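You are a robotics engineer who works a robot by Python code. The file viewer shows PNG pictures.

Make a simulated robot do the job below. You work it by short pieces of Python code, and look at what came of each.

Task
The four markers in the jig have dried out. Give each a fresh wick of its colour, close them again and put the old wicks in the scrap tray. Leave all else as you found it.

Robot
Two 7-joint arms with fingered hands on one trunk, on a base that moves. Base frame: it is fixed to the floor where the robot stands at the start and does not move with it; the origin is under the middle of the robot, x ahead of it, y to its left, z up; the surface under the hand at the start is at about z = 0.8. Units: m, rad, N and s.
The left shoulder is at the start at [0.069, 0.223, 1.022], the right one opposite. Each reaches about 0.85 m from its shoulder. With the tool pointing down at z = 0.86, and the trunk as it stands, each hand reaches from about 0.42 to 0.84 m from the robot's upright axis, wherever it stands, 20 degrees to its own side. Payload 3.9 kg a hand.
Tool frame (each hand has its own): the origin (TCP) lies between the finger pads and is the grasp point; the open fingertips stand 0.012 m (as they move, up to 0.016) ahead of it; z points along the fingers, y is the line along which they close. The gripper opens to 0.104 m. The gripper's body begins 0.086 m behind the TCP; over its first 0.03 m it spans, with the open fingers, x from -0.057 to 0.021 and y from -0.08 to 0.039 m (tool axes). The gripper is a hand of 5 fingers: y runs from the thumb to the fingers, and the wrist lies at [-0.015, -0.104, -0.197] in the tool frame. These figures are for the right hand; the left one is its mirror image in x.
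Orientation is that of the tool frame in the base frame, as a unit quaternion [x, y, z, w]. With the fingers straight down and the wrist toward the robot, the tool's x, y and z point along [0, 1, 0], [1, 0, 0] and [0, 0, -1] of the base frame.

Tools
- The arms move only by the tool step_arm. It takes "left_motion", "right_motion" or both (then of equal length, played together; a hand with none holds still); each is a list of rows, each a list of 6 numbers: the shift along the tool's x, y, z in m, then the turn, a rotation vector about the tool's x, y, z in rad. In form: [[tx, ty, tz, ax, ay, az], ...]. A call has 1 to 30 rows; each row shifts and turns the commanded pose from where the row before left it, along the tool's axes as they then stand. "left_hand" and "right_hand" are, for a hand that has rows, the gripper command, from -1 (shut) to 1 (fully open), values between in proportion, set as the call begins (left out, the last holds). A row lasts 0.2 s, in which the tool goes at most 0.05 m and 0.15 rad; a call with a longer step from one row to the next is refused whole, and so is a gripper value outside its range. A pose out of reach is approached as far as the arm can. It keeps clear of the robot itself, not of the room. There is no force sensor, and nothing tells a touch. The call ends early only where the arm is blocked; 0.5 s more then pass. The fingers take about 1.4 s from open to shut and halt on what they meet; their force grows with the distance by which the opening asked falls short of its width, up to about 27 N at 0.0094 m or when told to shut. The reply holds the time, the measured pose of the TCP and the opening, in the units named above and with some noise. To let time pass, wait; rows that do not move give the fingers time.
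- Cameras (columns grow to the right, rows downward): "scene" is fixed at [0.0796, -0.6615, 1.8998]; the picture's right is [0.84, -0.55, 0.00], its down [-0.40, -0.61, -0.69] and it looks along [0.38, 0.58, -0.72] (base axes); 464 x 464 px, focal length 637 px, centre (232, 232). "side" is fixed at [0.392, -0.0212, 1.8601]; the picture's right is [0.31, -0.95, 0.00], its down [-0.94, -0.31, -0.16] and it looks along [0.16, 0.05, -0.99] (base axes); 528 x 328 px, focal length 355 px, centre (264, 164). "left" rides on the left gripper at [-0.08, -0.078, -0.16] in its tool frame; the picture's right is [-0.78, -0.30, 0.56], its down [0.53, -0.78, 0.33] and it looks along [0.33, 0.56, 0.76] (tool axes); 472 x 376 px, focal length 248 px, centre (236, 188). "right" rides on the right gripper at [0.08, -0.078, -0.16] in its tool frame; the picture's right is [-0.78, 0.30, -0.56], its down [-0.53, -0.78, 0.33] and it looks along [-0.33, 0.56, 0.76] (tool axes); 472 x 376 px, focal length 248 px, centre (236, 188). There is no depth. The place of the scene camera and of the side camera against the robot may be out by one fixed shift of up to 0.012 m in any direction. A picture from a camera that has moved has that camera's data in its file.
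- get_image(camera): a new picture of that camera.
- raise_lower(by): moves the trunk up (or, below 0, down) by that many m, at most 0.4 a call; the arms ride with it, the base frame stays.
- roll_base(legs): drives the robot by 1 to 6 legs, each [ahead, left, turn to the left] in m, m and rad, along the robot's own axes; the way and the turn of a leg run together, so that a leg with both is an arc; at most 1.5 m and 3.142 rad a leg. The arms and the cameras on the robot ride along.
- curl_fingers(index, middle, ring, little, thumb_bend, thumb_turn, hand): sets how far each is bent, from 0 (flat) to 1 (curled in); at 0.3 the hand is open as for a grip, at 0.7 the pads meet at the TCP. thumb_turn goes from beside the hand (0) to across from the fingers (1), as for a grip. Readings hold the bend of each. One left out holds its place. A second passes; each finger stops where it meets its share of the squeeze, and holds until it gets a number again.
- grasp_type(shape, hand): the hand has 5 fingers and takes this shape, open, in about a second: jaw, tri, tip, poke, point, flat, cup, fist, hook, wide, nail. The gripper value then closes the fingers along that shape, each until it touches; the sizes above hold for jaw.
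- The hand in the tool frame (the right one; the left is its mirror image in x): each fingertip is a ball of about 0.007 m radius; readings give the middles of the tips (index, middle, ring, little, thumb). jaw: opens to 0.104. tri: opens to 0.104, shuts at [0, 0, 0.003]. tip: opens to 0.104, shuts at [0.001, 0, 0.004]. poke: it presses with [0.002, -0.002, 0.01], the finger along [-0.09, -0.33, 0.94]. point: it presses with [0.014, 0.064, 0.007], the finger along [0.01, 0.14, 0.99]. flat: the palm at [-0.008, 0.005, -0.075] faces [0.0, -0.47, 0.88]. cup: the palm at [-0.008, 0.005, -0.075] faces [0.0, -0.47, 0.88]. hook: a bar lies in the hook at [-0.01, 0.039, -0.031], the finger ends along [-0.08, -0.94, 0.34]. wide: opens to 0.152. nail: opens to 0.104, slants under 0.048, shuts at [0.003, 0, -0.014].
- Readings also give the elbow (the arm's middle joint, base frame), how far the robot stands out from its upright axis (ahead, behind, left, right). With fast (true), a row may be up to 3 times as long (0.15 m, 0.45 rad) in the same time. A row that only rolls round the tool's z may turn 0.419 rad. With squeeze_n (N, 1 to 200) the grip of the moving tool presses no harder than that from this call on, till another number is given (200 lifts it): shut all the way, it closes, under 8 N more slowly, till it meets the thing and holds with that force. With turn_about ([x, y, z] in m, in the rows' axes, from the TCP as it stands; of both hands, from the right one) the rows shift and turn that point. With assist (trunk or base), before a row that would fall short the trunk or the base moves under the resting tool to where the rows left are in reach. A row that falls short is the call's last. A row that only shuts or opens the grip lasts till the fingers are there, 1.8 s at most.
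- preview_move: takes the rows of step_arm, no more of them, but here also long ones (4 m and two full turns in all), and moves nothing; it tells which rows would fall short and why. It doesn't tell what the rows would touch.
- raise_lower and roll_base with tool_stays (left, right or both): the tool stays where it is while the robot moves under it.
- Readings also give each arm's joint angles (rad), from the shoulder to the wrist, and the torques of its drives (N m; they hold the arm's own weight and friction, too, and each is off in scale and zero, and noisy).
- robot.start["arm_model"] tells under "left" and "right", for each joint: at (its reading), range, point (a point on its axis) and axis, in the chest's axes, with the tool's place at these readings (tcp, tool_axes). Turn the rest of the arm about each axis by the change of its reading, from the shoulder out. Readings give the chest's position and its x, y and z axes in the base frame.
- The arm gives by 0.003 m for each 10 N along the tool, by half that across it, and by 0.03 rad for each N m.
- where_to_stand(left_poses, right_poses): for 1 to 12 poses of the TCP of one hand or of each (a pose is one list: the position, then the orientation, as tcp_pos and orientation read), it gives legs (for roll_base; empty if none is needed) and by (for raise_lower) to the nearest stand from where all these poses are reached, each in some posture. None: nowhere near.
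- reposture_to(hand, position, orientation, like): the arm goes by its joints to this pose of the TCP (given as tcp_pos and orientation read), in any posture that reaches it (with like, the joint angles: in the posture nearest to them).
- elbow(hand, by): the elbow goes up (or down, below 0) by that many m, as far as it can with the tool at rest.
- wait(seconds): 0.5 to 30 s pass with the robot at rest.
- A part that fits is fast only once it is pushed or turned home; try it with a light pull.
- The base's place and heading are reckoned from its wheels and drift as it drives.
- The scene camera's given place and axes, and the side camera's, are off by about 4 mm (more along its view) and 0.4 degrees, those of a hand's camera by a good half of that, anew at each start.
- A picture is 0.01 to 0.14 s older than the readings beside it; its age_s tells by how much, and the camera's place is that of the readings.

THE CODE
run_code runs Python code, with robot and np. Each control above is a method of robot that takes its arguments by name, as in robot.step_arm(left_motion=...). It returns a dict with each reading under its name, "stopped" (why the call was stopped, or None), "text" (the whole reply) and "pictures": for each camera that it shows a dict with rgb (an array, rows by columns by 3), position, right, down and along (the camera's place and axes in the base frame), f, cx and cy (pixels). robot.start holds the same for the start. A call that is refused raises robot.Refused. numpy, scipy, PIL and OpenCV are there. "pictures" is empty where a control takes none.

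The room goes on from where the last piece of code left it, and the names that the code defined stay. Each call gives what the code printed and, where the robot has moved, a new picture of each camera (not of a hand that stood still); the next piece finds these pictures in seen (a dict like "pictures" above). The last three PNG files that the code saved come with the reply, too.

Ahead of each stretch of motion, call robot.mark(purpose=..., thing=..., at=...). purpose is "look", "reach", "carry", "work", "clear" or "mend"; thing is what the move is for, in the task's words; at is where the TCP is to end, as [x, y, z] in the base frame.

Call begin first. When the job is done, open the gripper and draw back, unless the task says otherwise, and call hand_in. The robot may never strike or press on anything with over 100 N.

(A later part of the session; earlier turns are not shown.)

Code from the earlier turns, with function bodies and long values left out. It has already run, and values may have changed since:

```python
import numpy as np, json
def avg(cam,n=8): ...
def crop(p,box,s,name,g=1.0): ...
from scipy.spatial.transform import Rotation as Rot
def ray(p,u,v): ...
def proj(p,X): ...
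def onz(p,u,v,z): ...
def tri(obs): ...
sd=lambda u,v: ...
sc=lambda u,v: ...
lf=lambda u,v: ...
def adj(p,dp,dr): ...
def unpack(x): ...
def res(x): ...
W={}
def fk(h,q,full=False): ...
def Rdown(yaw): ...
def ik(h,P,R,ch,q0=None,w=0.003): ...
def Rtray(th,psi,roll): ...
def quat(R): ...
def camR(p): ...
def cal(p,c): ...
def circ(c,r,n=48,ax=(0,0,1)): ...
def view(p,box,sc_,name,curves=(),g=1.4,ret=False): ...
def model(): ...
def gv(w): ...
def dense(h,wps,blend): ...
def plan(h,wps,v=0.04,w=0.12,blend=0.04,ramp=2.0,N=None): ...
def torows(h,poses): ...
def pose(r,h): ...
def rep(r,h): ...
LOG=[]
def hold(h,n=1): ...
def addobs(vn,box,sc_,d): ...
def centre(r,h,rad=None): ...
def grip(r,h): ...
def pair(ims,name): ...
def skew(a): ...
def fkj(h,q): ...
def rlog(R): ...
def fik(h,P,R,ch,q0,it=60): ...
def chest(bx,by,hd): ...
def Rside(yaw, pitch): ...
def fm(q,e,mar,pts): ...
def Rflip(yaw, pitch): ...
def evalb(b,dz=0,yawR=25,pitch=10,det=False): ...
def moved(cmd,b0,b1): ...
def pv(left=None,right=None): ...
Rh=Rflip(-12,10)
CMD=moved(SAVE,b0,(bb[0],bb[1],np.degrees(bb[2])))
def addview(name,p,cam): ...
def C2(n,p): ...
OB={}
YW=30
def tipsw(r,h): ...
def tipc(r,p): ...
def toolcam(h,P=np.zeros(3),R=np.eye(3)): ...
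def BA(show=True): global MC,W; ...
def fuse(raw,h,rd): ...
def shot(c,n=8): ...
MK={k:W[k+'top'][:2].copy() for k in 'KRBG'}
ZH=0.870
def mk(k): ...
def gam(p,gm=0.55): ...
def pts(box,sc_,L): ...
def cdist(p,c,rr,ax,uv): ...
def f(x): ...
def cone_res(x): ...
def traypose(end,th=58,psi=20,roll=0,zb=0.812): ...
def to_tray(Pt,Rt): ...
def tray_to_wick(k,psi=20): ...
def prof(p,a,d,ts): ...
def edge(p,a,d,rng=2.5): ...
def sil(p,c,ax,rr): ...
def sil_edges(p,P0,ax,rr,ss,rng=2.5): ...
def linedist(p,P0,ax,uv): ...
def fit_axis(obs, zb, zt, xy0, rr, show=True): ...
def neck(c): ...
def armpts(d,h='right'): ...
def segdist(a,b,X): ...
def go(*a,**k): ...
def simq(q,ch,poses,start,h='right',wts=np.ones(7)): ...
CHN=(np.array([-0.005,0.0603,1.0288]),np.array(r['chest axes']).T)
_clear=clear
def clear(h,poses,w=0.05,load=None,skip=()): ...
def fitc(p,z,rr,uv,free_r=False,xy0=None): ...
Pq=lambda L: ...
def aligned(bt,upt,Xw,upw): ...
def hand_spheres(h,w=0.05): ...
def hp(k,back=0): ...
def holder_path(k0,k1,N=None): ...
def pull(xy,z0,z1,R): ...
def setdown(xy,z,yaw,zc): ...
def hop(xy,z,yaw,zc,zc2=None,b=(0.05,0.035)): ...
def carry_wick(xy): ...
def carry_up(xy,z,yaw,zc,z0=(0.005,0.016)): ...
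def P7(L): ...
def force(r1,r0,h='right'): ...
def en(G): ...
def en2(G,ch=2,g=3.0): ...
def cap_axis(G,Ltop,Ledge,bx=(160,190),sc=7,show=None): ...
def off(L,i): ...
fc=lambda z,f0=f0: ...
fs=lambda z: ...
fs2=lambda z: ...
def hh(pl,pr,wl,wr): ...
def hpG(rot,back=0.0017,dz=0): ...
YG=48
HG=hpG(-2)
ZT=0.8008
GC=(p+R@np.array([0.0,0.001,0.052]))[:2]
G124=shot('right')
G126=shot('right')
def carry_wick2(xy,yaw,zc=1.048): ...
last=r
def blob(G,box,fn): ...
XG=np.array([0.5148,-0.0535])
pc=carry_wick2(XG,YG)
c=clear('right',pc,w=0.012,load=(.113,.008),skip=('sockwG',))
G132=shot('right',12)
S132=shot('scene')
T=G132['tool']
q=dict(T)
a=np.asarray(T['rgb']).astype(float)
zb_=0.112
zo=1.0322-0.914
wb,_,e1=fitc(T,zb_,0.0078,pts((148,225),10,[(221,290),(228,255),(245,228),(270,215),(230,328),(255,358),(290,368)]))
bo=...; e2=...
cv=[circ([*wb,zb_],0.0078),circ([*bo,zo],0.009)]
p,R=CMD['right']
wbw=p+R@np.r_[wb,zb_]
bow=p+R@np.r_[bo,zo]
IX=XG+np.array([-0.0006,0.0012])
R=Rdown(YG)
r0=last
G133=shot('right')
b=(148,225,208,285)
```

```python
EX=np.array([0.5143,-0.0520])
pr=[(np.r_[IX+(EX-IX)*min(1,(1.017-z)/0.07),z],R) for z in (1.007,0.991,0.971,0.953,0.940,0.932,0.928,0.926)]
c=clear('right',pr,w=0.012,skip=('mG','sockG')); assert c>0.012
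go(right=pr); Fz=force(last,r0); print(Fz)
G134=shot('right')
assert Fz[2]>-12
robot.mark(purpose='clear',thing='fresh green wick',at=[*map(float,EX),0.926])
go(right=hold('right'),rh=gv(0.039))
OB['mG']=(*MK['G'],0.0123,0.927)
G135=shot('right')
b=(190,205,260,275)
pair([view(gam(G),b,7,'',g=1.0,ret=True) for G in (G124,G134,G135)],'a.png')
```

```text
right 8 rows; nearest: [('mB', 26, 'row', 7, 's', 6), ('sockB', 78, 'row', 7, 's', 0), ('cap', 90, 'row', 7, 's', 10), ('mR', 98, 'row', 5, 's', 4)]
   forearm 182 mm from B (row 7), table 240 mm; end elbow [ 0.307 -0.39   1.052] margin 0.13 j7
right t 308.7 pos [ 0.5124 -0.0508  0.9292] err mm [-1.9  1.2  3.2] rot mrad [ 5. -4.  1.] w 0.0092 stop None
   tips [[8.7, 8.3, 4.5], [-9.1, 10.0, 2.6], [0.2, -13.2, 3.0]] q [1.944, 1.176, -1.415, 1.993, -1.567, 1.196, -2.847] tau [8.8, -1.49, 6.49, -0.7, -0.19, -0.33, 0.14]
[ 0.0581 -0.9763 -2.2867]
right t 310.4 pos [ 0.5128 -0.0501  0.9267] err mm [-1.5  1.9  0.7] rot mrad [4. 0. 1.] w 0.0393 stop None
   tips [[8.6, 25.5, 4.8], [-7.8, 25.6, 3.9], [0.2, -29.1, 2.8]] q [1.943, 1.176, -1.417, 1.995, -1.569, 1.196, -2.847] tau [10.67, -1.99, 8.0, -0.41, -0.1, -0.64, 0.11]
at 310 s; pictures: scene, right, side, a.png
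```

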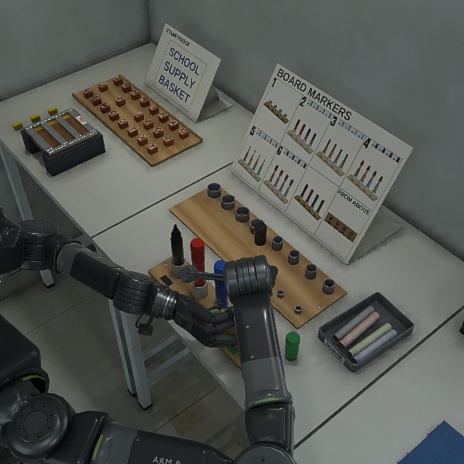

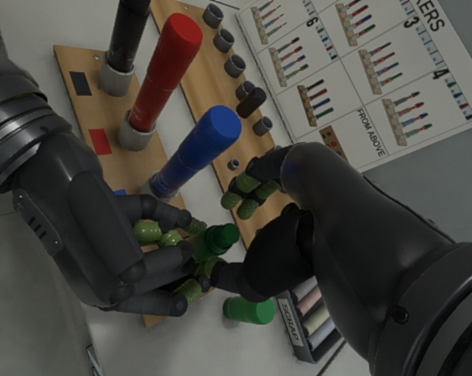

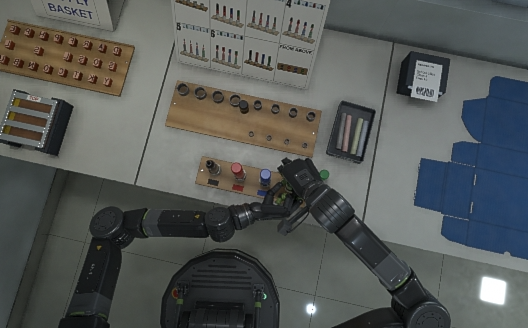

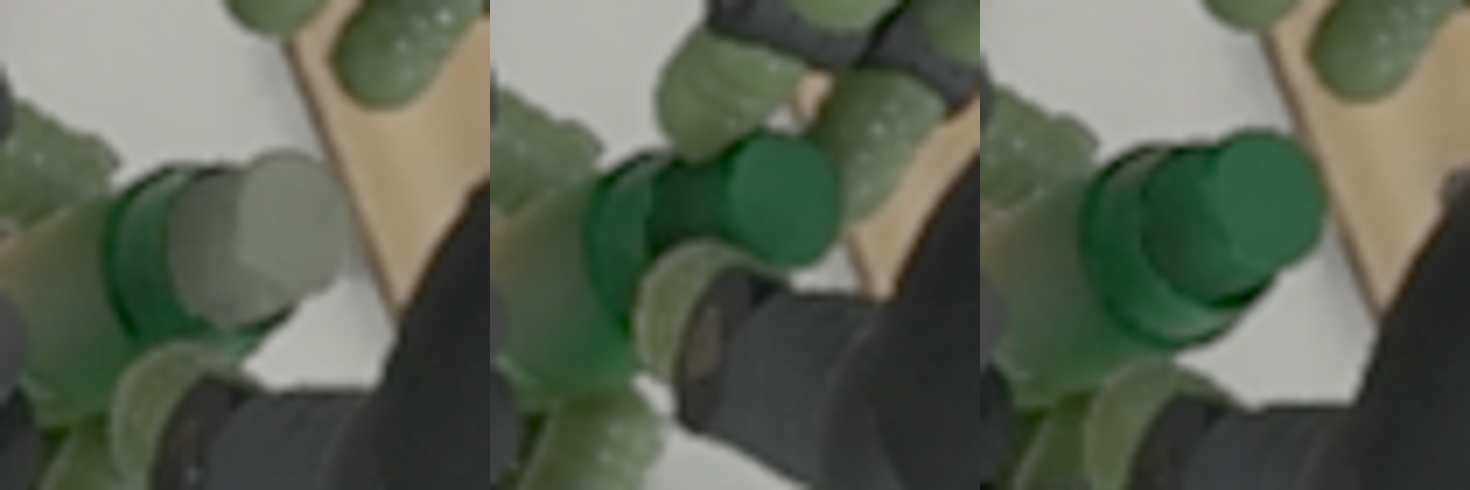

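```python
aL=hpG(-2,0.06)[0]; aL[2]=ZH+0.006
RL=Rot.from_euler('z',10,degrees=True).as_matrix()@Rh
for end in ((0.41,0.30,0.95),(0.40,0.33,0.96)):
    pl=hold('left',2)+plan('left',[(aL,HG[1]),((0.425,0.08,0.905),Rh),(end,RL)],blend=[0.025,0.06],v=0.04)
    clear('left',pl,w=0.043)
    S=simq(last['left_joint angles'],CHN,pl,CMD['left'],'left'); print(S[-1][0].round(2),max(q[3] for q,P in S))
cx=GC+np.array([0.0015,-0.0015])-0.002*Rdown(YW)[:2,0]
p=CMD['right'][0]
pr=plan('right',[((*p[:2],0.97),None),((*cx,0.965),Rdown(YW)),((*cx,0.892),None)],blend=[0.022,0.045])
clear('right',pr+[(np.r_[cx,0.8135],Rdown(YW))],w=0.046,skip=('cap',))
print(len(pl),len(pr),min(hh(pl[min(i,len(pl)-1)],pr[min(i,len(pr)-1)],0.043,0.046)[0] for i in range(len(pl))),hh(tuple(CMD['left']),tuple(CMD['right']),0.043,0.046))
go(left=pl,right=pr,prev=True)
```

```text
left 15 rows; nearest: [('mB', 5, 'row', 0, 's', 24), ('mG', 8, 'row', 0, 's', 20), ('sockG', 11, 'row', 0, 's', 0), ('sockB', 18, 'row', 0, 's', 24)]
   forearm 111 mm from R (row 0), table 82 mm; end elbow [-0.006  0.612  1.01 ] margin 0.15 j4
[ 1.66  1.28 -1.52  2.33  0.87 -0.15 -0.82] 2.367582091355952
left 15 rows; nearest: [('mB', 5, 'row', 0, 's', 24), ('mG', 8, 'row', 0, 's', 20), ('sockG', 11, 'row', 0, 's', 0), ('sockB', 18, 'row', 0, 's', 24)]
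   forearm 111 mm from R (row 0), table 82 mm; end elbow [-0.034  0.608  1.074] margin 0.14 j4
[ 2.48  1.31 -2.38  2.31  1.17  0.07 -1.03] 2.3766054737257205
right 9 rows; nearest: [('table', 3, 'row', 8, 's', 0), ('mG', 8, 'row', 0, 's', 20), ('trL0', 15, 'row', 8, 's', 13), ('trF0', 17, 'row', 8, 's', 13)]
   forearm 124 mm from G (row 8), table 165 mm; end elbow [ 0.277 -0.415  1.019] margin 0.14 j7
15 8 13.4 (np.float64(10.1), np.int64(54), np.int64(20))
15 rows: every row is in reach
left fingertips at the last pose, as now bent (base frame): [[0.402, 0.312, 0.949], [0.405, 0.313, 0.966], [0.34, 0.336, 0.994], [0.337, 0.337, 1.007], [0.403, 0.348, 0.957]]
right fingertips at the last pose, as now bent (base frame): [[0.591, -0.114, 0.888], [0.599, -0.128, 0.888], [0.579, -0.16, 0.948], [0.583, -0.171, 0.954], [0.548, -0.148, 0.889]]
at 310 s; pictures: scene, side
```

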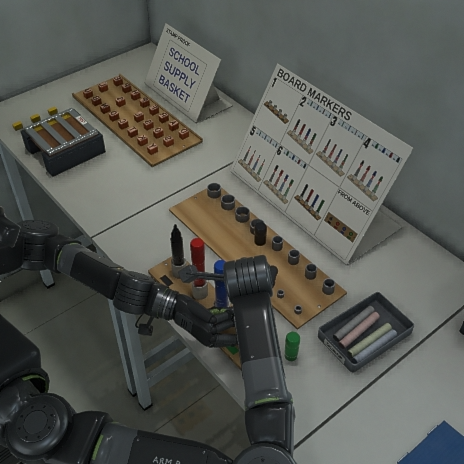

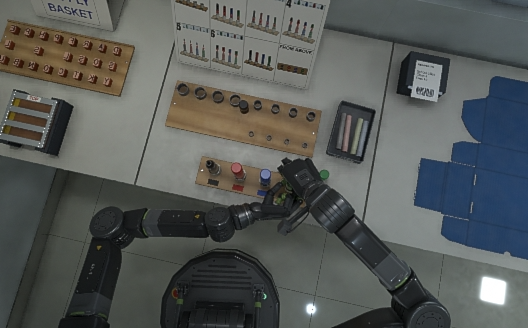

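```python
for end,rot in (((0.42,0.27,0.92),0),((0.42,0.27,0.92),20),((0.42,0.24,0.92),25),((0.41,0.2,0.92),15)):
    RL=Rot.from_euler('z',rot,degrees=True).as_matrix()@Rh
    pl=hold('left',2)+plan('left',[(aL,HG[1]),((0.43,0.07,0.9),Rh),(end,RL)],blend=[0.025,0.06],v=0.04)
    S=simq(last['left_joint angles'],CHN,pl,CMD['left'],'left'); print(end,rot,len(pl),S[-1][0].round(2),S[-1][1][3].round(2),[round(q[5],2) for q,P in S[::2]])
    _clear('left',pl[5:],0.043,None,('mG','mB','sockG','sockB'))
```

```text
(0.42, 0.27, 0.92) 0 14 [ 1.97  1.16 -1.98  2.22  0.72  0.12 -0.71] [0.03 0.61 1.04] [np.float64(-0.51), np.float64(-0.54), np.float64(-0.66), np.float64(-0.63), np.float64(-0.47), np.float64(-0.21), np.float64(0.08)]
left 9 rows; nearest: [('mR', 35, 'row', 2, 's', 20), ('mK', 39, 'row', 4, 's', 20), ('sockR', 53, 'row', 1, 's', 20), ('sockK', 61, 'row', 3, 's', 20)]
(0.42, 0.27, 0.92) 20 14 [ 1.16  1.05 -1.1   2.42  0.3  -0.57 -0.45] [0.04 0.59 0.93] [np.float64(-0.51), np.float64(-0.54), np.float64(-0.66), np.float64(-0.63), np.float64(-0.63), np.float64(-0.62), np.float64(-0.58)]
left 9 rows; nearest: [('mR', 35, 'row', 2, 's', 20), ('mK', 43, 'row', 4, 's', 20), ('sockR', 53, 'row', 1, 's', 20), ('sockK', 62, 'row', 3, 's', 20)]
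(0.42, 0.24, 0.92) 25 13 [ 1.13  0.87 -1.09  2.47  0.17 -0.86 -0.41] [0.08 0.56 0.89] [np.float64(-0.51), np.float64(-0.54), np.float64(-0.66), np.float64(-0.62), np.float64(-0.72), np.float64(-0.82), np.float64(-0.86)]
left 8 rows; nearest: [('mR', 35, 'row', 1, 's', 20), ('mK', 45, 'row', 5, 's', 10), ('sockR', 53, 'row', 1, 's', 20), ('table', 63, 'row', 0, 's', 79)]
(0.41, 0.2, 0.92) 15 12 [ 1.18  0.86 -1.15  2.46  0.26 -0.72 -0.47] [0.09 0.56 0.9 ] [np.float64(-0.51), np.float64(-0.54), np.float64(-0.66), np.float64(-0.63), np.float64(-0.68), np.float64(-0.72)]
left 7 rows; nearest: [('mR', 36, 'row', 1, 's', 20), ('mK', 49, 'row', 3, 's', 20), ('sockR', 54, 'row', 1, 's', 20), ('table', 63, 'row', 0, 's', 79)]
at 310 s; pictures: none, as the robot has not moved
```

```python
RL=Rot.from_euler('z',16,degrees=True).as_matrix()@Rh
pl=hold('left',2)+plan('left',[(aL,HG[1]),((0.43,0.07,0.9),Rh),((0.425,0.28,0.92),RL)],blend=[0.025,0.06],v=0.04)
pr=plan('right',[((*p[:2],0.97),None),((*cx,0.965),Rdown(YW)),((*cx,0.892),None)],blend=[0.022,0.045],N=10)
c1=clear('left',pl,w=0.043); c2=clear('right',pr,w=0.046); assert min(c1,c2)>0.012
robot.mark(purpose='reach',thing='green cone with cap',at=[*map(float,cx),0.8135])
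go(left=pl,right=pr,lh=gv(0.0425),rh=gv(0.046))
G136=shot('right',12); S136=shot('scene'); D136=shot('side')
view(gam(G136),(160,190,260,290),7,'a.png',g=1.0,curves=[circ([*GC,ZT+0.066],0.012),circ([*GC,ZT],0.0127)])
view(gam(G136),(0,0,236,260),4,'b.png',g=1.0,curves=[circ([*MK['G'],0.927],0.008),circ([*MK['G'],0.905],0.0123),circ([*MK['G'],0.849],0.0172)])
```

```text
left 14 rows; nearest: [('mB', 5, 'row', 0, 's', 24), ('mG', 8, 'row', 0, 's', 20), ('sockG', 11, 'row', 0, 's', 0), ('sockB', 18, 'row', 0, 's', 24)]
   forearm 111 mm from R (row 0), table 82 mm; end elbow [0.027 0.599 0.947] margin 0.15 j4
right 10 rows; nearest: [('mG', 8, 'row', 0, 's', 20), ('cap', 20, 'row', 9, 's', 20), ('mB', 25, 'row', 0, 's', 4), ('trL0', 59, 'row', 9, 's', 10)]
   forearm 176 mm from G (row 9), table 222 mm; end elbow [ 0.282 -0.411  1.036] margin 0.13 j7
left t 314.3 pos [0.4247 0.2813 0.9179] err mm [-0.3  1.3 -2.1] rot mrad [-1.  7.  5.] w 0.0423 stop None
   tips [[-9.2, 28.0, 3.8], [8.9, 27.9, 3.4], [-0.1, -28.9, 3.2]] q [1.199, 1.114, -1.141, 2.368, 0.393, -0.415, -0.52] tau [9.69, 4.42, 5.75, 1.94, -0.2, 0.41, -0.05]
right t 314.3 pos [ 0.5708 -0.1355  0.8925] err mm [-2.7  0.4  0.5] rot mrad [ 2. -4. -0.] w 0.0453 stop None
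   tips [[8.7, 29.6, 3.5], [-7.9, 29.7, 4.0], [0.4, -30.7, 3.1]] q [1.855, 1.292, -1.449, 1.876, -1.717, 1.14, -2.77] tau [9.15, -0.91, 8.13, -0.39, -0.14, -0.69, 0.04]
at 314 s; pictures: scene, right, left, side, a.png, b.png
```

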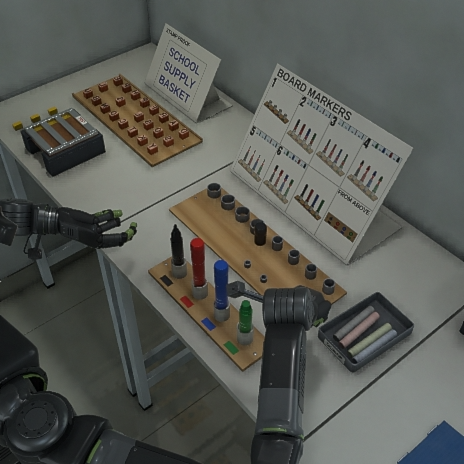

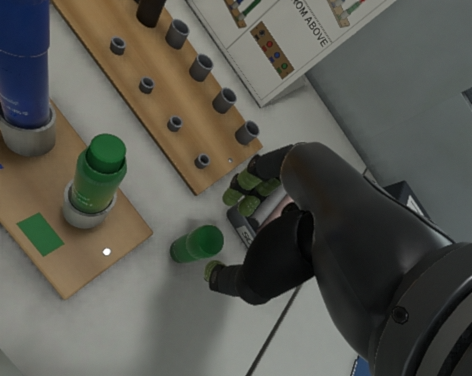

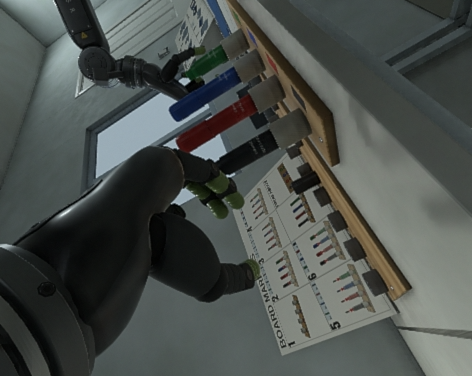

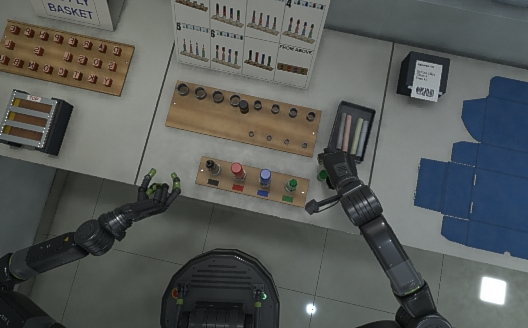

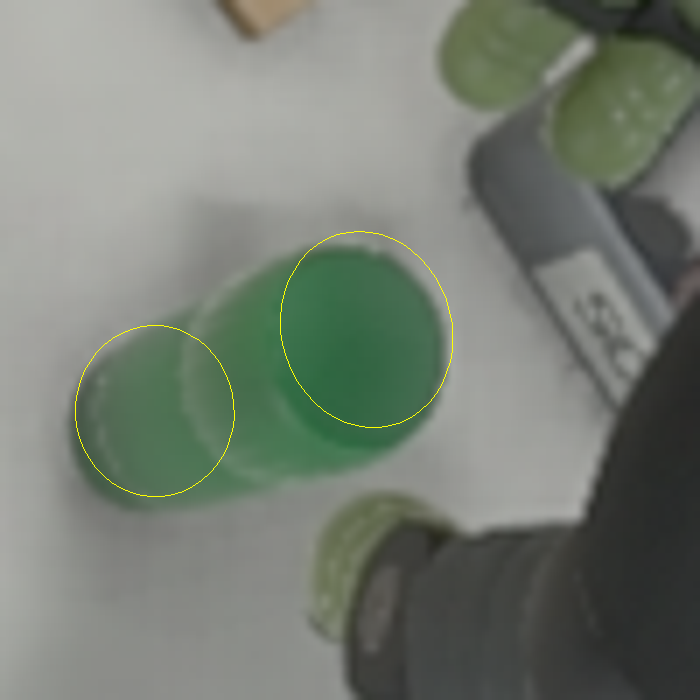

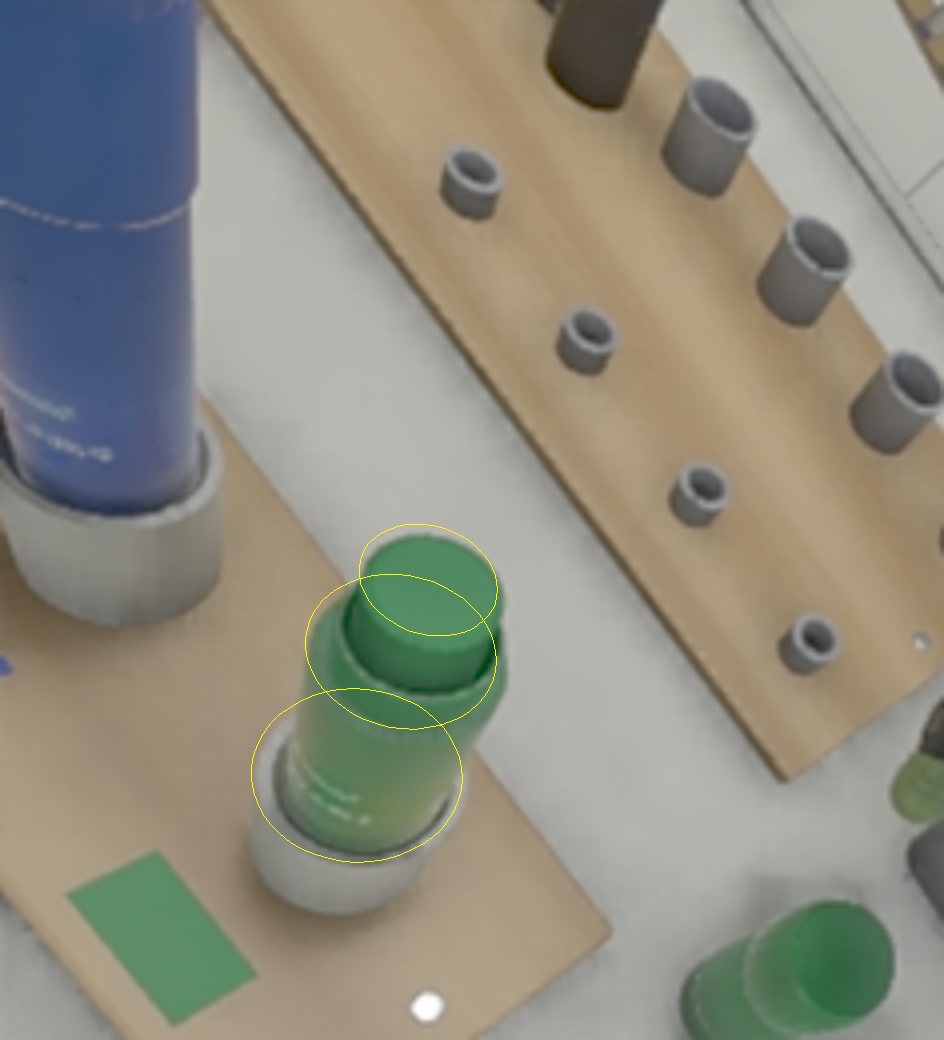

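```python
G=shot('right',8)
view(gam(G),(0,0,472,376),2,'a.png',g=1.0)
bx=(160,190)
view(gam(G),(160,190,260,290),7,'b.png',g=1.0)
S=shot('side',8); view(S,(0,0,528,328),2,'c.png',g=1.2)
```

```text
at 314 s; pictures: a.png, b.png, c.png
```

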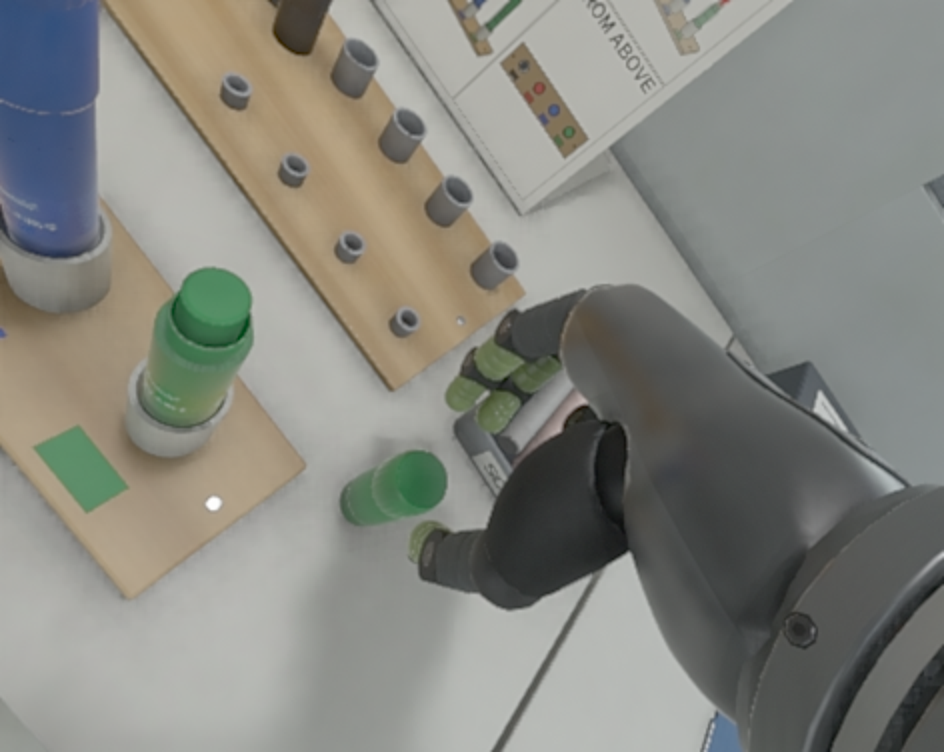

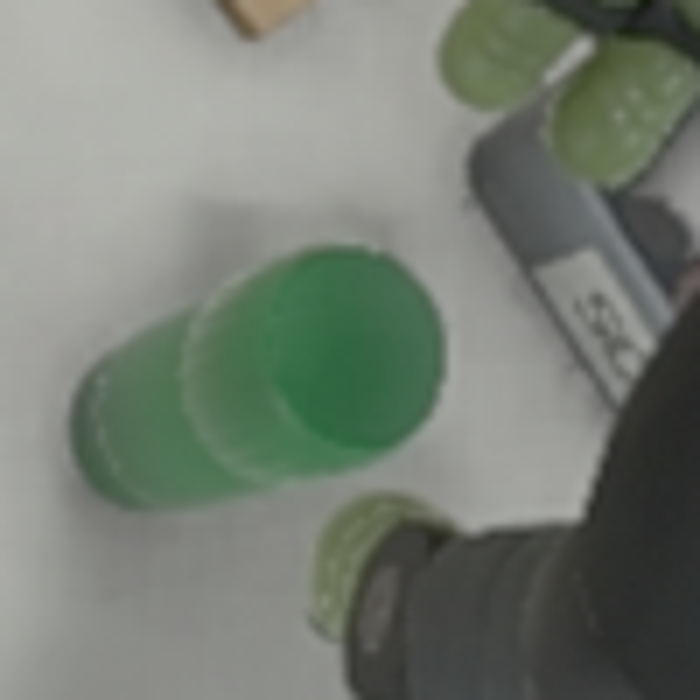

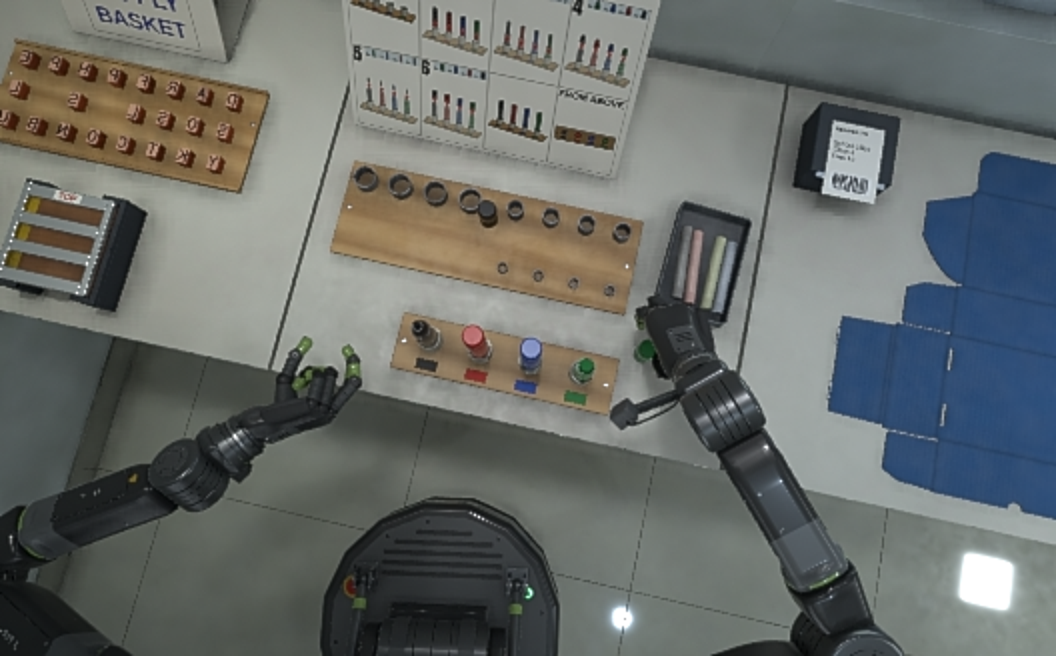

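```python
top=pts((160,190),7,[(345,245),(400,262),(432,300),(444,350),(432,410),(385,450),(320,432),(285,395),(270,340),(290,275)])
bot=pts((160,190),7,[(100,365),(78,395),(70,430),(80,470),(105,500),(135,511)])
T=G['tool']
p,R=pose(last,'right'); print(p)
for nm,uv,z,rr in (('top',top,0.8668,0.0137),('bot',bot,ZT,0.0127)):
    c,r_,e=fitc(G,z,rr,uv); print(nm,'world',c,e,'tool',(R.T@(np.r_[c,z]-p))*1e3)
    c2,r2,e2=fitc(G,z,rr,uv,free_r=True); print('   free',c2,r2,e2)
ct,_,_=fitc(G,0.8668,0.0137,top); cb,_,_=fitc(G,ZT,0.0127,bot)
view(gam(G),(160,190,260,290),7,'b.png',curves=[circ((*ct,0.8668),0.0137),circ((*cb,ZT),0.0127),circ((*cb,ZT+0.0125),0.0137)],g=1.0)
print(last['right_fingertips'], last['right_joint angles'])
```

```text
[ 0.5708 -0.1355  0.8925]
top world [ 0.569  -0.1337] 2.0046110258658225 tool [ 2.4345 -0.8379 25.6972]
   free [ 0.5687 -0.1337] 0.01221491800396887 0.6151596380835684
bot world [ 0.569  -0.1345] 0.33107239197797905 tool [ 1.7481 -1.4658 91.6948]
   free [ 0.5682 -0.1342] 0.012026162445735124 0.08947942552587826
[[0.0087, 0.0296, 0.0035], [-0.0079, 0.0297, 0.004], [-0.0247, -0.0073, -0.0556], [-0.0371, -0.0092, -0.0623], [0.0004, -0.0307, 0.0031]] [1.855, 1.292, -1.449, 1.876, -1.717, 1.14, -2.77]
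at 314 s; pictures: b.png
```

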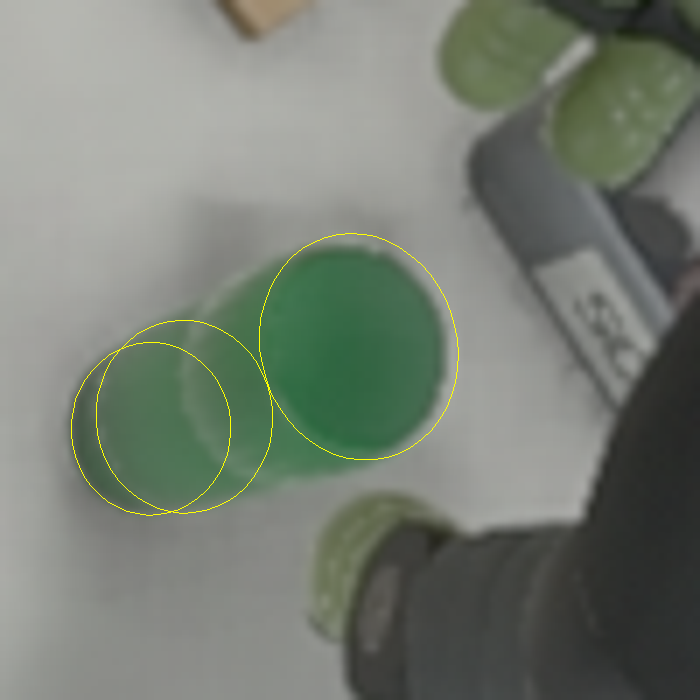

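```python
for c,r in LOG[-12:]:
    print(r['t'],c['right'][0],np.round((np.array(r['right_tcp_pos'])-c['right'][0])*1e3,1),r['right_width'])
for nm,uv,z,rr in (('top',top,0.8668,0.0122),('bot',bot,ZT,0.0127)):
    c,r_,e=fitc(T,0.8925-z,rr,uv); print(nm,'tool',c*1e3,e)
print(G['position'],G['raw']['position'], CMD['right'][0]+CMD['right'][1]@T['position'])
```

```text
286.8 [ 0.5156 -0.0525  0.926 ] [0.7 3.2 1.2] 0.0087
288.7 [ 0.5156 -0.0525  1.032 ] [0.1 2.9 1.1] 0.0082
294.2 [ 0.6973 -0.2101  0.8745] [-0.6  2.3  1.6] 0.0065
295.7 [ 0.6704 -0.2129  0.8795] [0.1 0.7 1.3] 0.0368
298.5 [0.7302 0.0034 0.94  ] [-1.4  1.4  0.7] 0.0368
301.0 [0.7305 0.0023 0.9165] [-1.3  1.4  3. ] 0.0368
302.8 [0.7305 0.0023 0.9165] [-1.2  1.3  3.1] 0.0097
305.9 [ 0.5148 -0.0535  1.032 ] [-1.7  1.9  0.2] 0.0084
306.8 [ 0.5142 -0.0523  1.017 ] [-1.7  1.5  0.2] 0.0084
308.7 [ 0.5143 -0.052   0.926 ] [-1.9  1.2  3.2] 0.0092
310.4 [ 0.5143 -0.052   0.926 ] [-1.5  1.9  0.7] 0.0393
314.3 [ 0.5735 -0.1359  0.892 ] [-2.7  0.4  0.5] 0.0453
top tool [ 2.3137 -1.0551] 0.6383659338669632
bot tool [ 1.5028 -1.5065] 0.32493922165387246
[ 0.4621 -0.1056  1.0536] [ 0.4626 -0.1055  1.0521] [ 0.4655 -0.1057  1.0535]
at 314 s; pictures: none, as the robot has not moved
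```

```python
p,R=CMD['right']
tgt=np.r_[(p+R@np.array([0,-0.0007,0]))[:2],0.8130]
P=plan('right',[(tgt,None)],v=0.025)
clear('right',P,w=0.046,skip=('cap',))
robot.mark(purpose='reach',thing='green marker cone with cap',at=tgt.tolist())
r0=last
r=go(right=P)
print(force(r,r0))
G=shot('right',8)
view(gam(G),(160,150,290,280),6,'b.png',g=1.0)
Sc=shot('scene',8); u,v=proj(Sc,np.array([0.569,-0.134,0.83])); view(Sc,(u-45,v-45,u+45,v+45),8,'c.png',g=1.3)
```

```text
right 6 rows; nearest: [('table', 2, 'row', 5, 's', 0), ('trL0', 16, 'row', 5, 's', 13), ('trF0', 18, 'row', 5, 's', 13), ('trF1', 19, 'row', 5, 's', 13)]
   forearm 124 mm from G (row 5), table 160 mm; end elbow [ 0.275 -0.416  1.016] margin 0.23 j7
right t 315.9 pos [ 0.5719 -0.1344  0.8135] err mm [-1.   1.8  0.5] rot mrad [ 2. -4. -0.] w 0.0453 stop None
   tips [[8.7, 29.6, 3.5], [-7.9, 29.7, 4.0], [0.4, -30.7, 3.1]] q [1.789, 1.307, -1.606, 1.899, -1.833, 0.937, -2.712] tau [9.22, -0.91, 8.63, -0.02, -0.25, -0.74, 0.08]
[-0.026  -0.0189  0.6637]
at 316 s; pictures: scene, right, side, b.png, c.png
```

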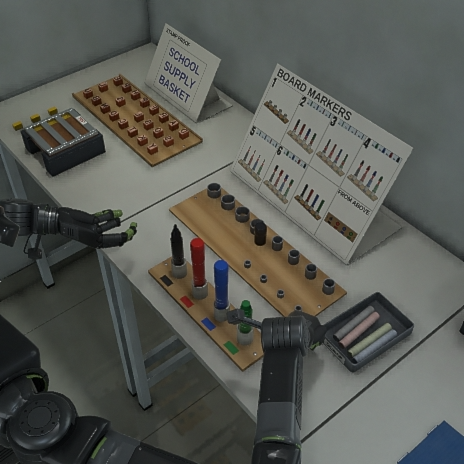

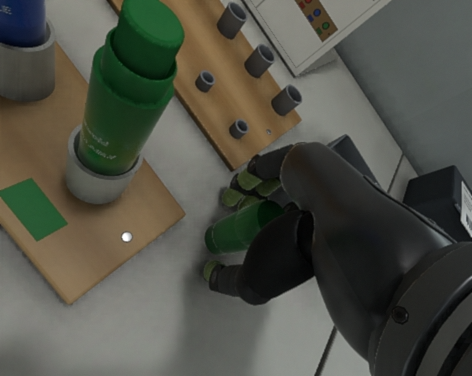

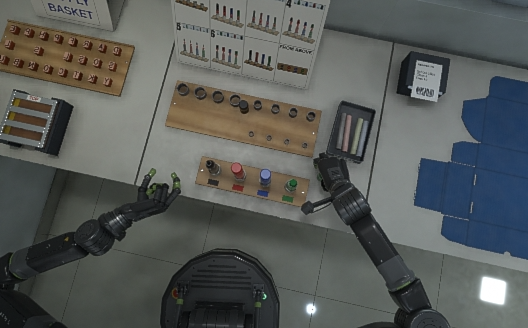

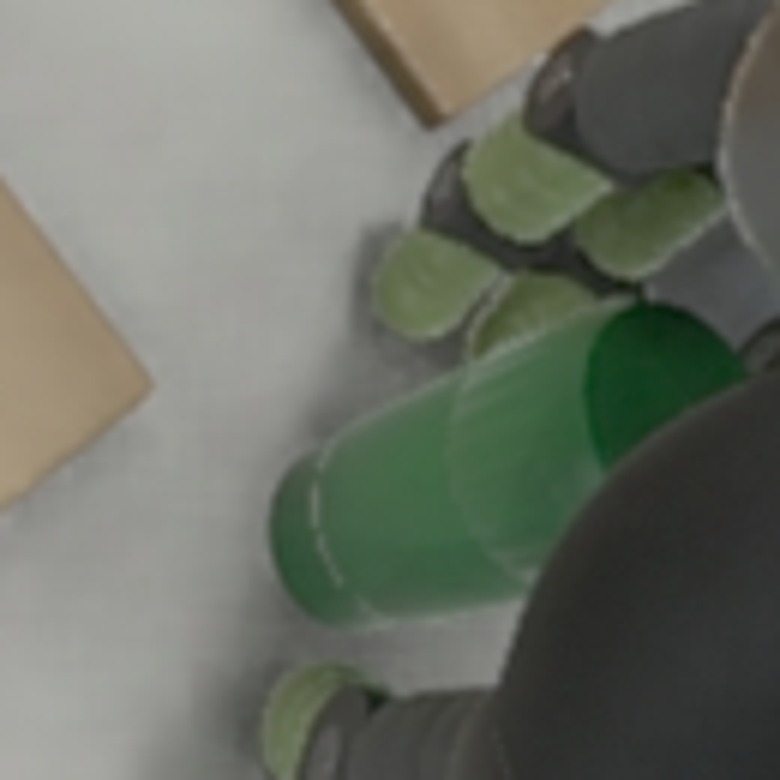

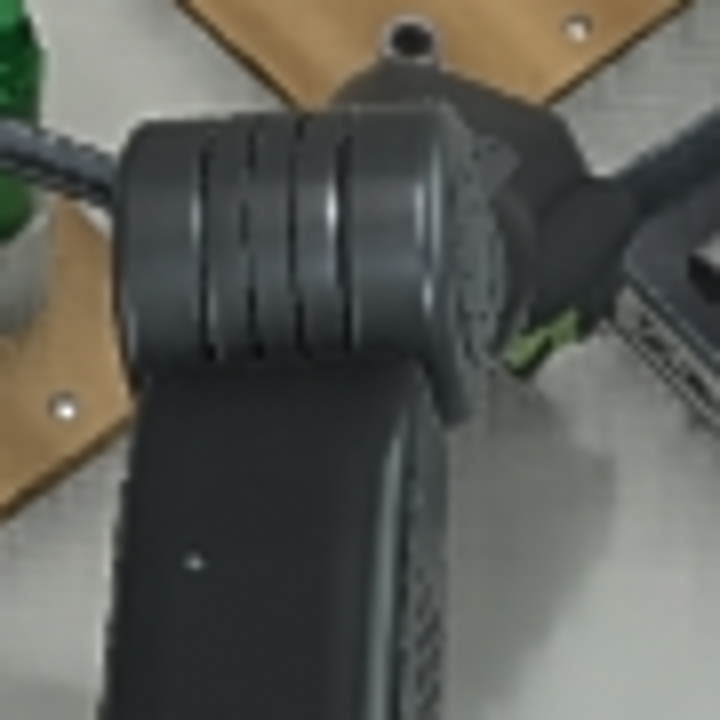

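```python
T=G['tool']
bot=pts((160,150),6,[(305,452),(280,478),(269,520),(275,565),(298,605),(335,626)])
c,_,e=fitc(T,0.8135-ZT,0.0127,bot); print('bot tool',c*1e3,e)
ctp,_,e=fitc(T,0.8135-0.8668,0.0122,pts((160,150),6,[(645,303),(610,320),(588,365),(588,420),(603,468),(690,312),(742,365)])); print('top tool',ctp*1e3,e)
view(gam(T),(160,150,290,280),6,'b.png',curves=[circ((*c,0.8135-ZT),0.0127),circ((*c,0.8135-ZT-0.0125),0.0137),circ((*ctp,0.8135-0.8668),0.0122)],g=1.0)
```

```text
bot tool [ 1.9817 -3.0284] 0.20405232055064515
top tool [ 2.2155 -3.2712] 0.32784141557773316
at 316 s; pictures: b.png
```

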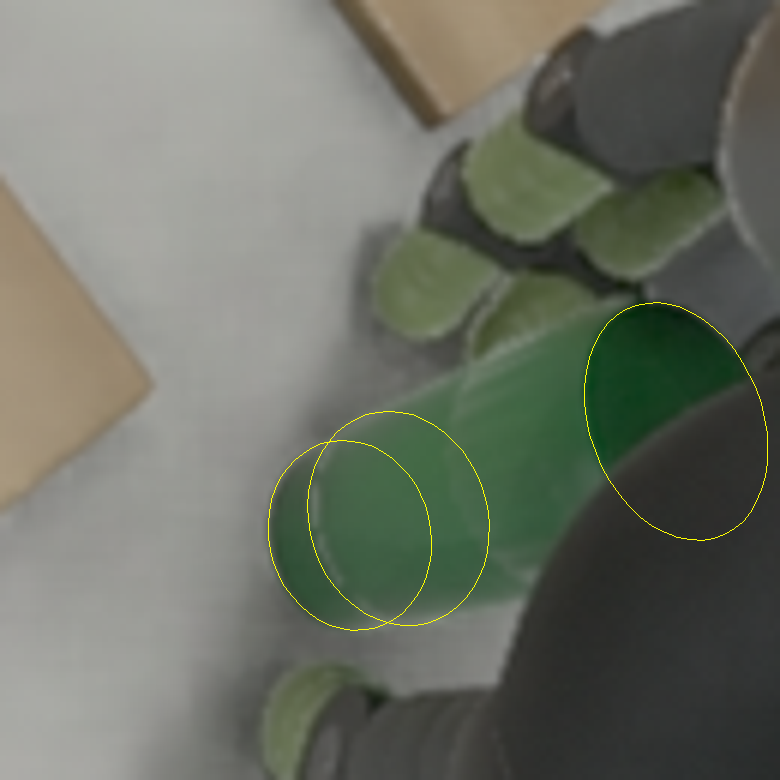

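```python
p,R=CMD['right']
tgt=p+R@np.array([0.0013,-0.002,0])
robot.mark(purpose='reach',thing='green marker cone with cap',at=tgt.tolist())
r=go(right=[(tgt,R)],quiet=True)
r=go(right=hold('right',1),rh=-1,sq=9); grip(r,'right')
G=shot('right',8); T=G['tool']
view(gam(G),(180,170,290,280),7,'b.png',g=1.0)
```

```text
right t 318.0 pos [ 0.5694 -0.1337  0.8141] err mm [-1.1  2.4  1.1] rot mrad [ 2. -4. -0.] w 0.0191 stop None
   tips [[8.7, 15.0, 3.7], [-7.5, 15.7, 3.6], [0.3, -18.7, 3.1]] q [1.789, 1.314, -1.604, 1.908, -1.836, 0.939, -2.709] tau [9.46, -0.58, 8.51, 0.39, -0.17, -0.64, 0.13]
   centre in tool mm [-0.1 -0.7] dia 22.0 world [ 0.5699 -0.1365  0.813 ]
at 318 s; pictures: scene, right, side, b.png
```

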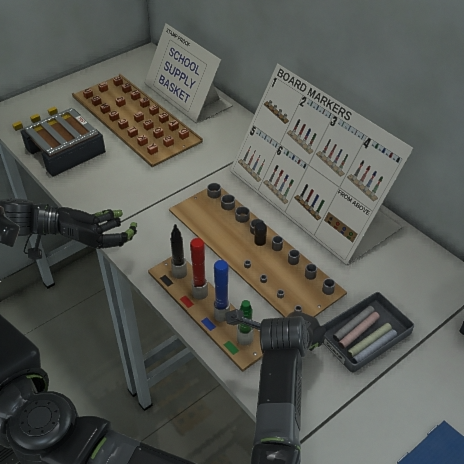

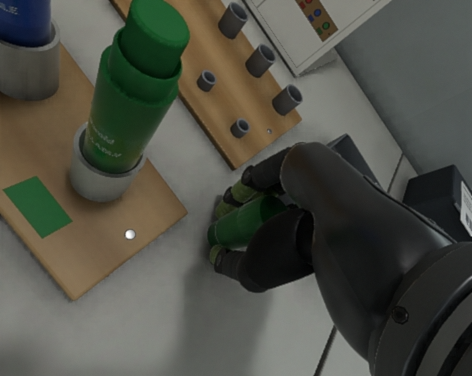

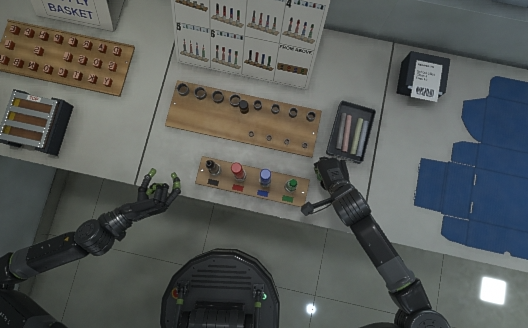

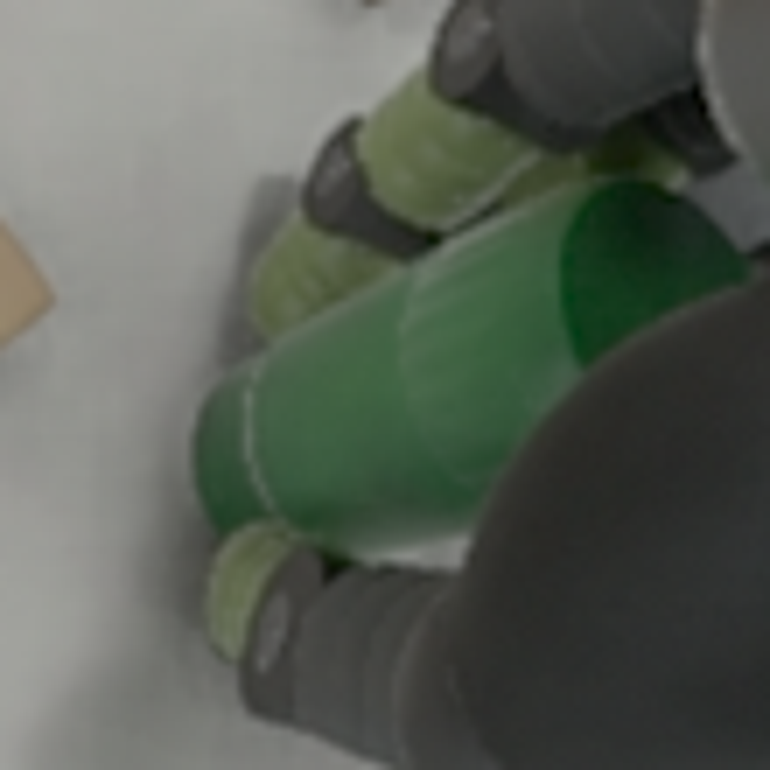

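```python
bx=(180,170)
bot=pts(bx,7,[(228,373),(203,405),(194,450),(200,495),(218,530)])
c,_,e=fitc(T,0.0133,0.0127,bot); print('bot tool',c*1e3,e)
ctp,_,e=fitc(T,0.0133-0.066,0.0122,pts(bx,7,[(620,179),(585,197),(563,245),(562,305),(582,367),(680,195),(738,255)])); print('top tool',ctp*1e3,e)
for c_,r_ in LOG:
    if r_['right_width']<0.024 and r_['right_width']>0.017 and 200<r_['t']<290: print(r_['t'],c_['right'][0].round(4),np.round((np.array(r_['right_tcp_pos'])-c_['right'][0])*1e3,1),r_['right_width'],round(np.degrees(np.arctan2(c_['right'][1][1,1],c_['right'][1][0,1]))))
OB.pop('cap',None)
P=carry_up(MK['G']+np.array([0.002,-0.001]),0.955,42,0.965)
print(len(P)); clear('right',P,w=0.025,load=(0.0133,0.0127)); go(right=P,prev=True)
```

```text
bot tool [0.4351 0.597 ] 0.10999446236384075
top tool [1.4307 1.2955] 0.48547623168504367
229.0 [0.6221 0.1625 0.859 ] [-2.4  0.9 -0.4] 0.0187 32
268.0 [0.5068 0.019  0.958 ] [-1.3  3.5 -2. ] 0.0201 42
269.1 [0.5068 0.019  0.964 ] [-1.4  2.6 -1.1] 0.0191 42
270.0 [0.5068 0.019  0.957 ] [-1.4  1.9 -1.2] 0.0196 42
274.9 [ 0.5135 -0.0542  0.958 ] [-1.4  1.6 -0.3] 0.0193 30
276.5 [ 0.5135 -0.0542  1.019 ] [-2.5  1.6 -0.7] 0.0191 30
279.7 [ 0.5696 -0.1358  0.853 ] [-1.1  0.9 -0.6] 0.0198 30
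280.4 [ 0.5696 -0.1358  0.852 ] [-0.1  2.4  0.4] 0.0198 30
10
right 10 rows; nearest: [('table', -4, 'row', 0, 's', 91), ('mG', 8, 'row', 9, 's', 91), ('trL0', 24, 'row', 0, 's', 13), ('trF0', 25, 'row', 0, 's', 13)]
   forearm 130 mm from G (row 0), table 172 mm; end elbow [ 0.309 -0.386  1.064] margin 0.22 j7
10 rows: every row is in reach
right fingertips at the last pose, as now bent (base frame): [[0.518, -0.036, 0.951], [0.531, -0.048, 0.951], [0.524, -0.076, 1.013], [0.531, -0.084, 1.02], [0.5, -0.064, 0.952]]
at 318 s; pictures: scene, side
```

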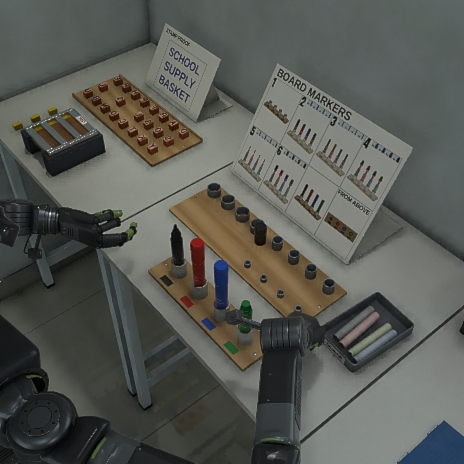

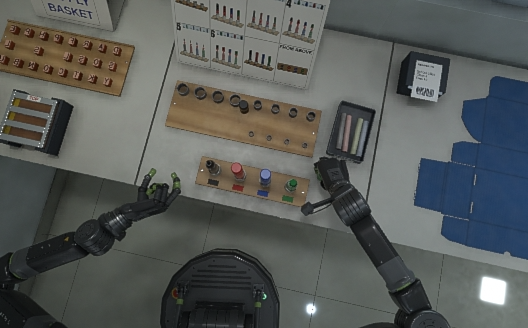

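```python
xy=MK['G']+np.array([0.002,-0.0018])
P=carry_up(xy,0.953,30,0.968)
clear('right',P,w=0.025,load=(0.0133,0.0127))
d=clear('right',P+[(np.r_[xy,0.93],Rdown(30)),(np.r_[xy,0.908],Rdown(30))],w=0.025,skip=('mG',))
assert d>0.012
robot.mark(purpose='carry',thing='green marker cone with cap',at=[*xy,0.953])
r=go(right=P); grip(r,'right')
G=shot('right',8); T=G['tool']
view(gam(G),(150,170,290,310),6,'b.png',g=1.0)
```

```text
right 10 rows; nearest: [('table', -4, 'row', 0, 's', 91), ('mG', 6, 'row', 9, 's', 91), ('trL0', 24, 'row', 0, 's', 13), ('trF0', 25, 'row', 0, 's', 13)]
   forearm 130 mm from G (row 0), table 172 mm; end elbow [ 0.312 -0.383  1.068] margin 0.22 j7
right 12 rows; nearest: [('table', 5, 'row', 0, 's', 0), ('trL0', 24, 'row', 0, 's', 13), ('trF0', 25, 'row', 0, 's', 13), ('trF1', 26, 'row', 0, 's', 13)]
   forearm 130 mm from G (row 0), table 172 mm; end elbow [ 0.308 -0.389  1.053] margin 0.22 j7
right t 320.6 pos [ 0.5126 -0.0525  0.9524] err mm [-1.4  2.3 -0.6] rot mrad [ 1. -5. -3.] w 0.0175 stop None
   tips [[9.2, 13.6, 3.9], [-9.0, 14.8, 2.7], [-1.1, -18.4, 3.7]] q [1.997, 1.141, -1.4, 2.051, -1.726, 1.349, -2.447] tau [10.05, -2.12, 7.99, -1.37, -0.23, -0.71, 0.14]
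   centre in tool mm [-0.9 -0.8] dia 21.2 world [ 0.5138 -0.056   0.953 ]
at 321 s; pictures: scene, right, side, b.png
```

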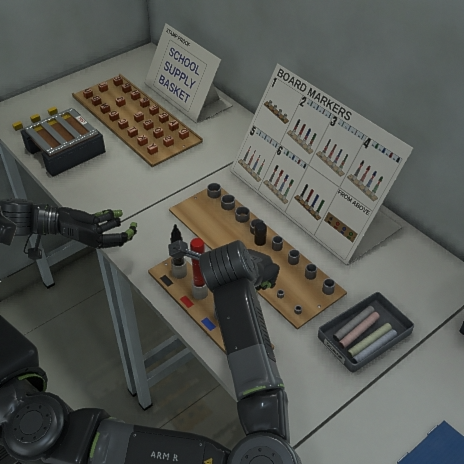

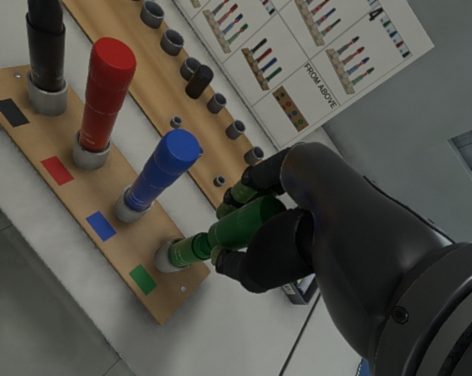

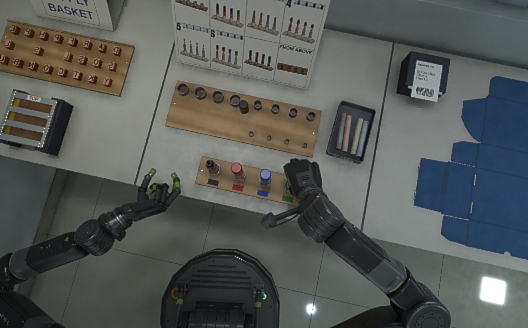

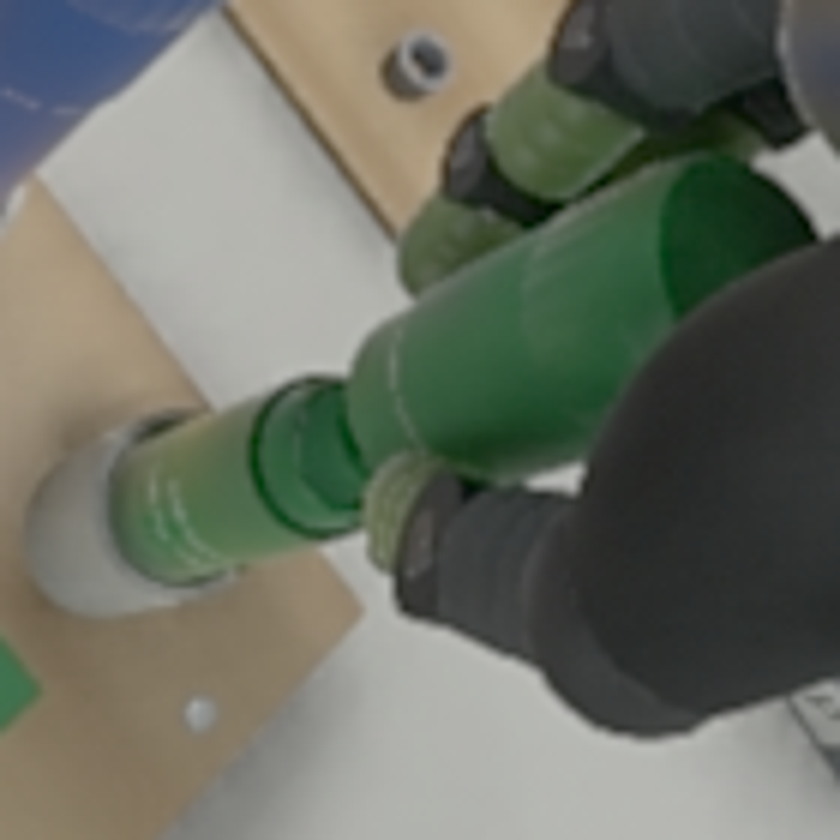

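```python
bx=(180,170)
view(gam(T),(180,170,290,280),8,'b.png',g=1.0)
view(gam(T),(180,215,235,270),14,'c.png',g=1.0)
```

```text
at 321 s; pictures: b.png, c.png
```

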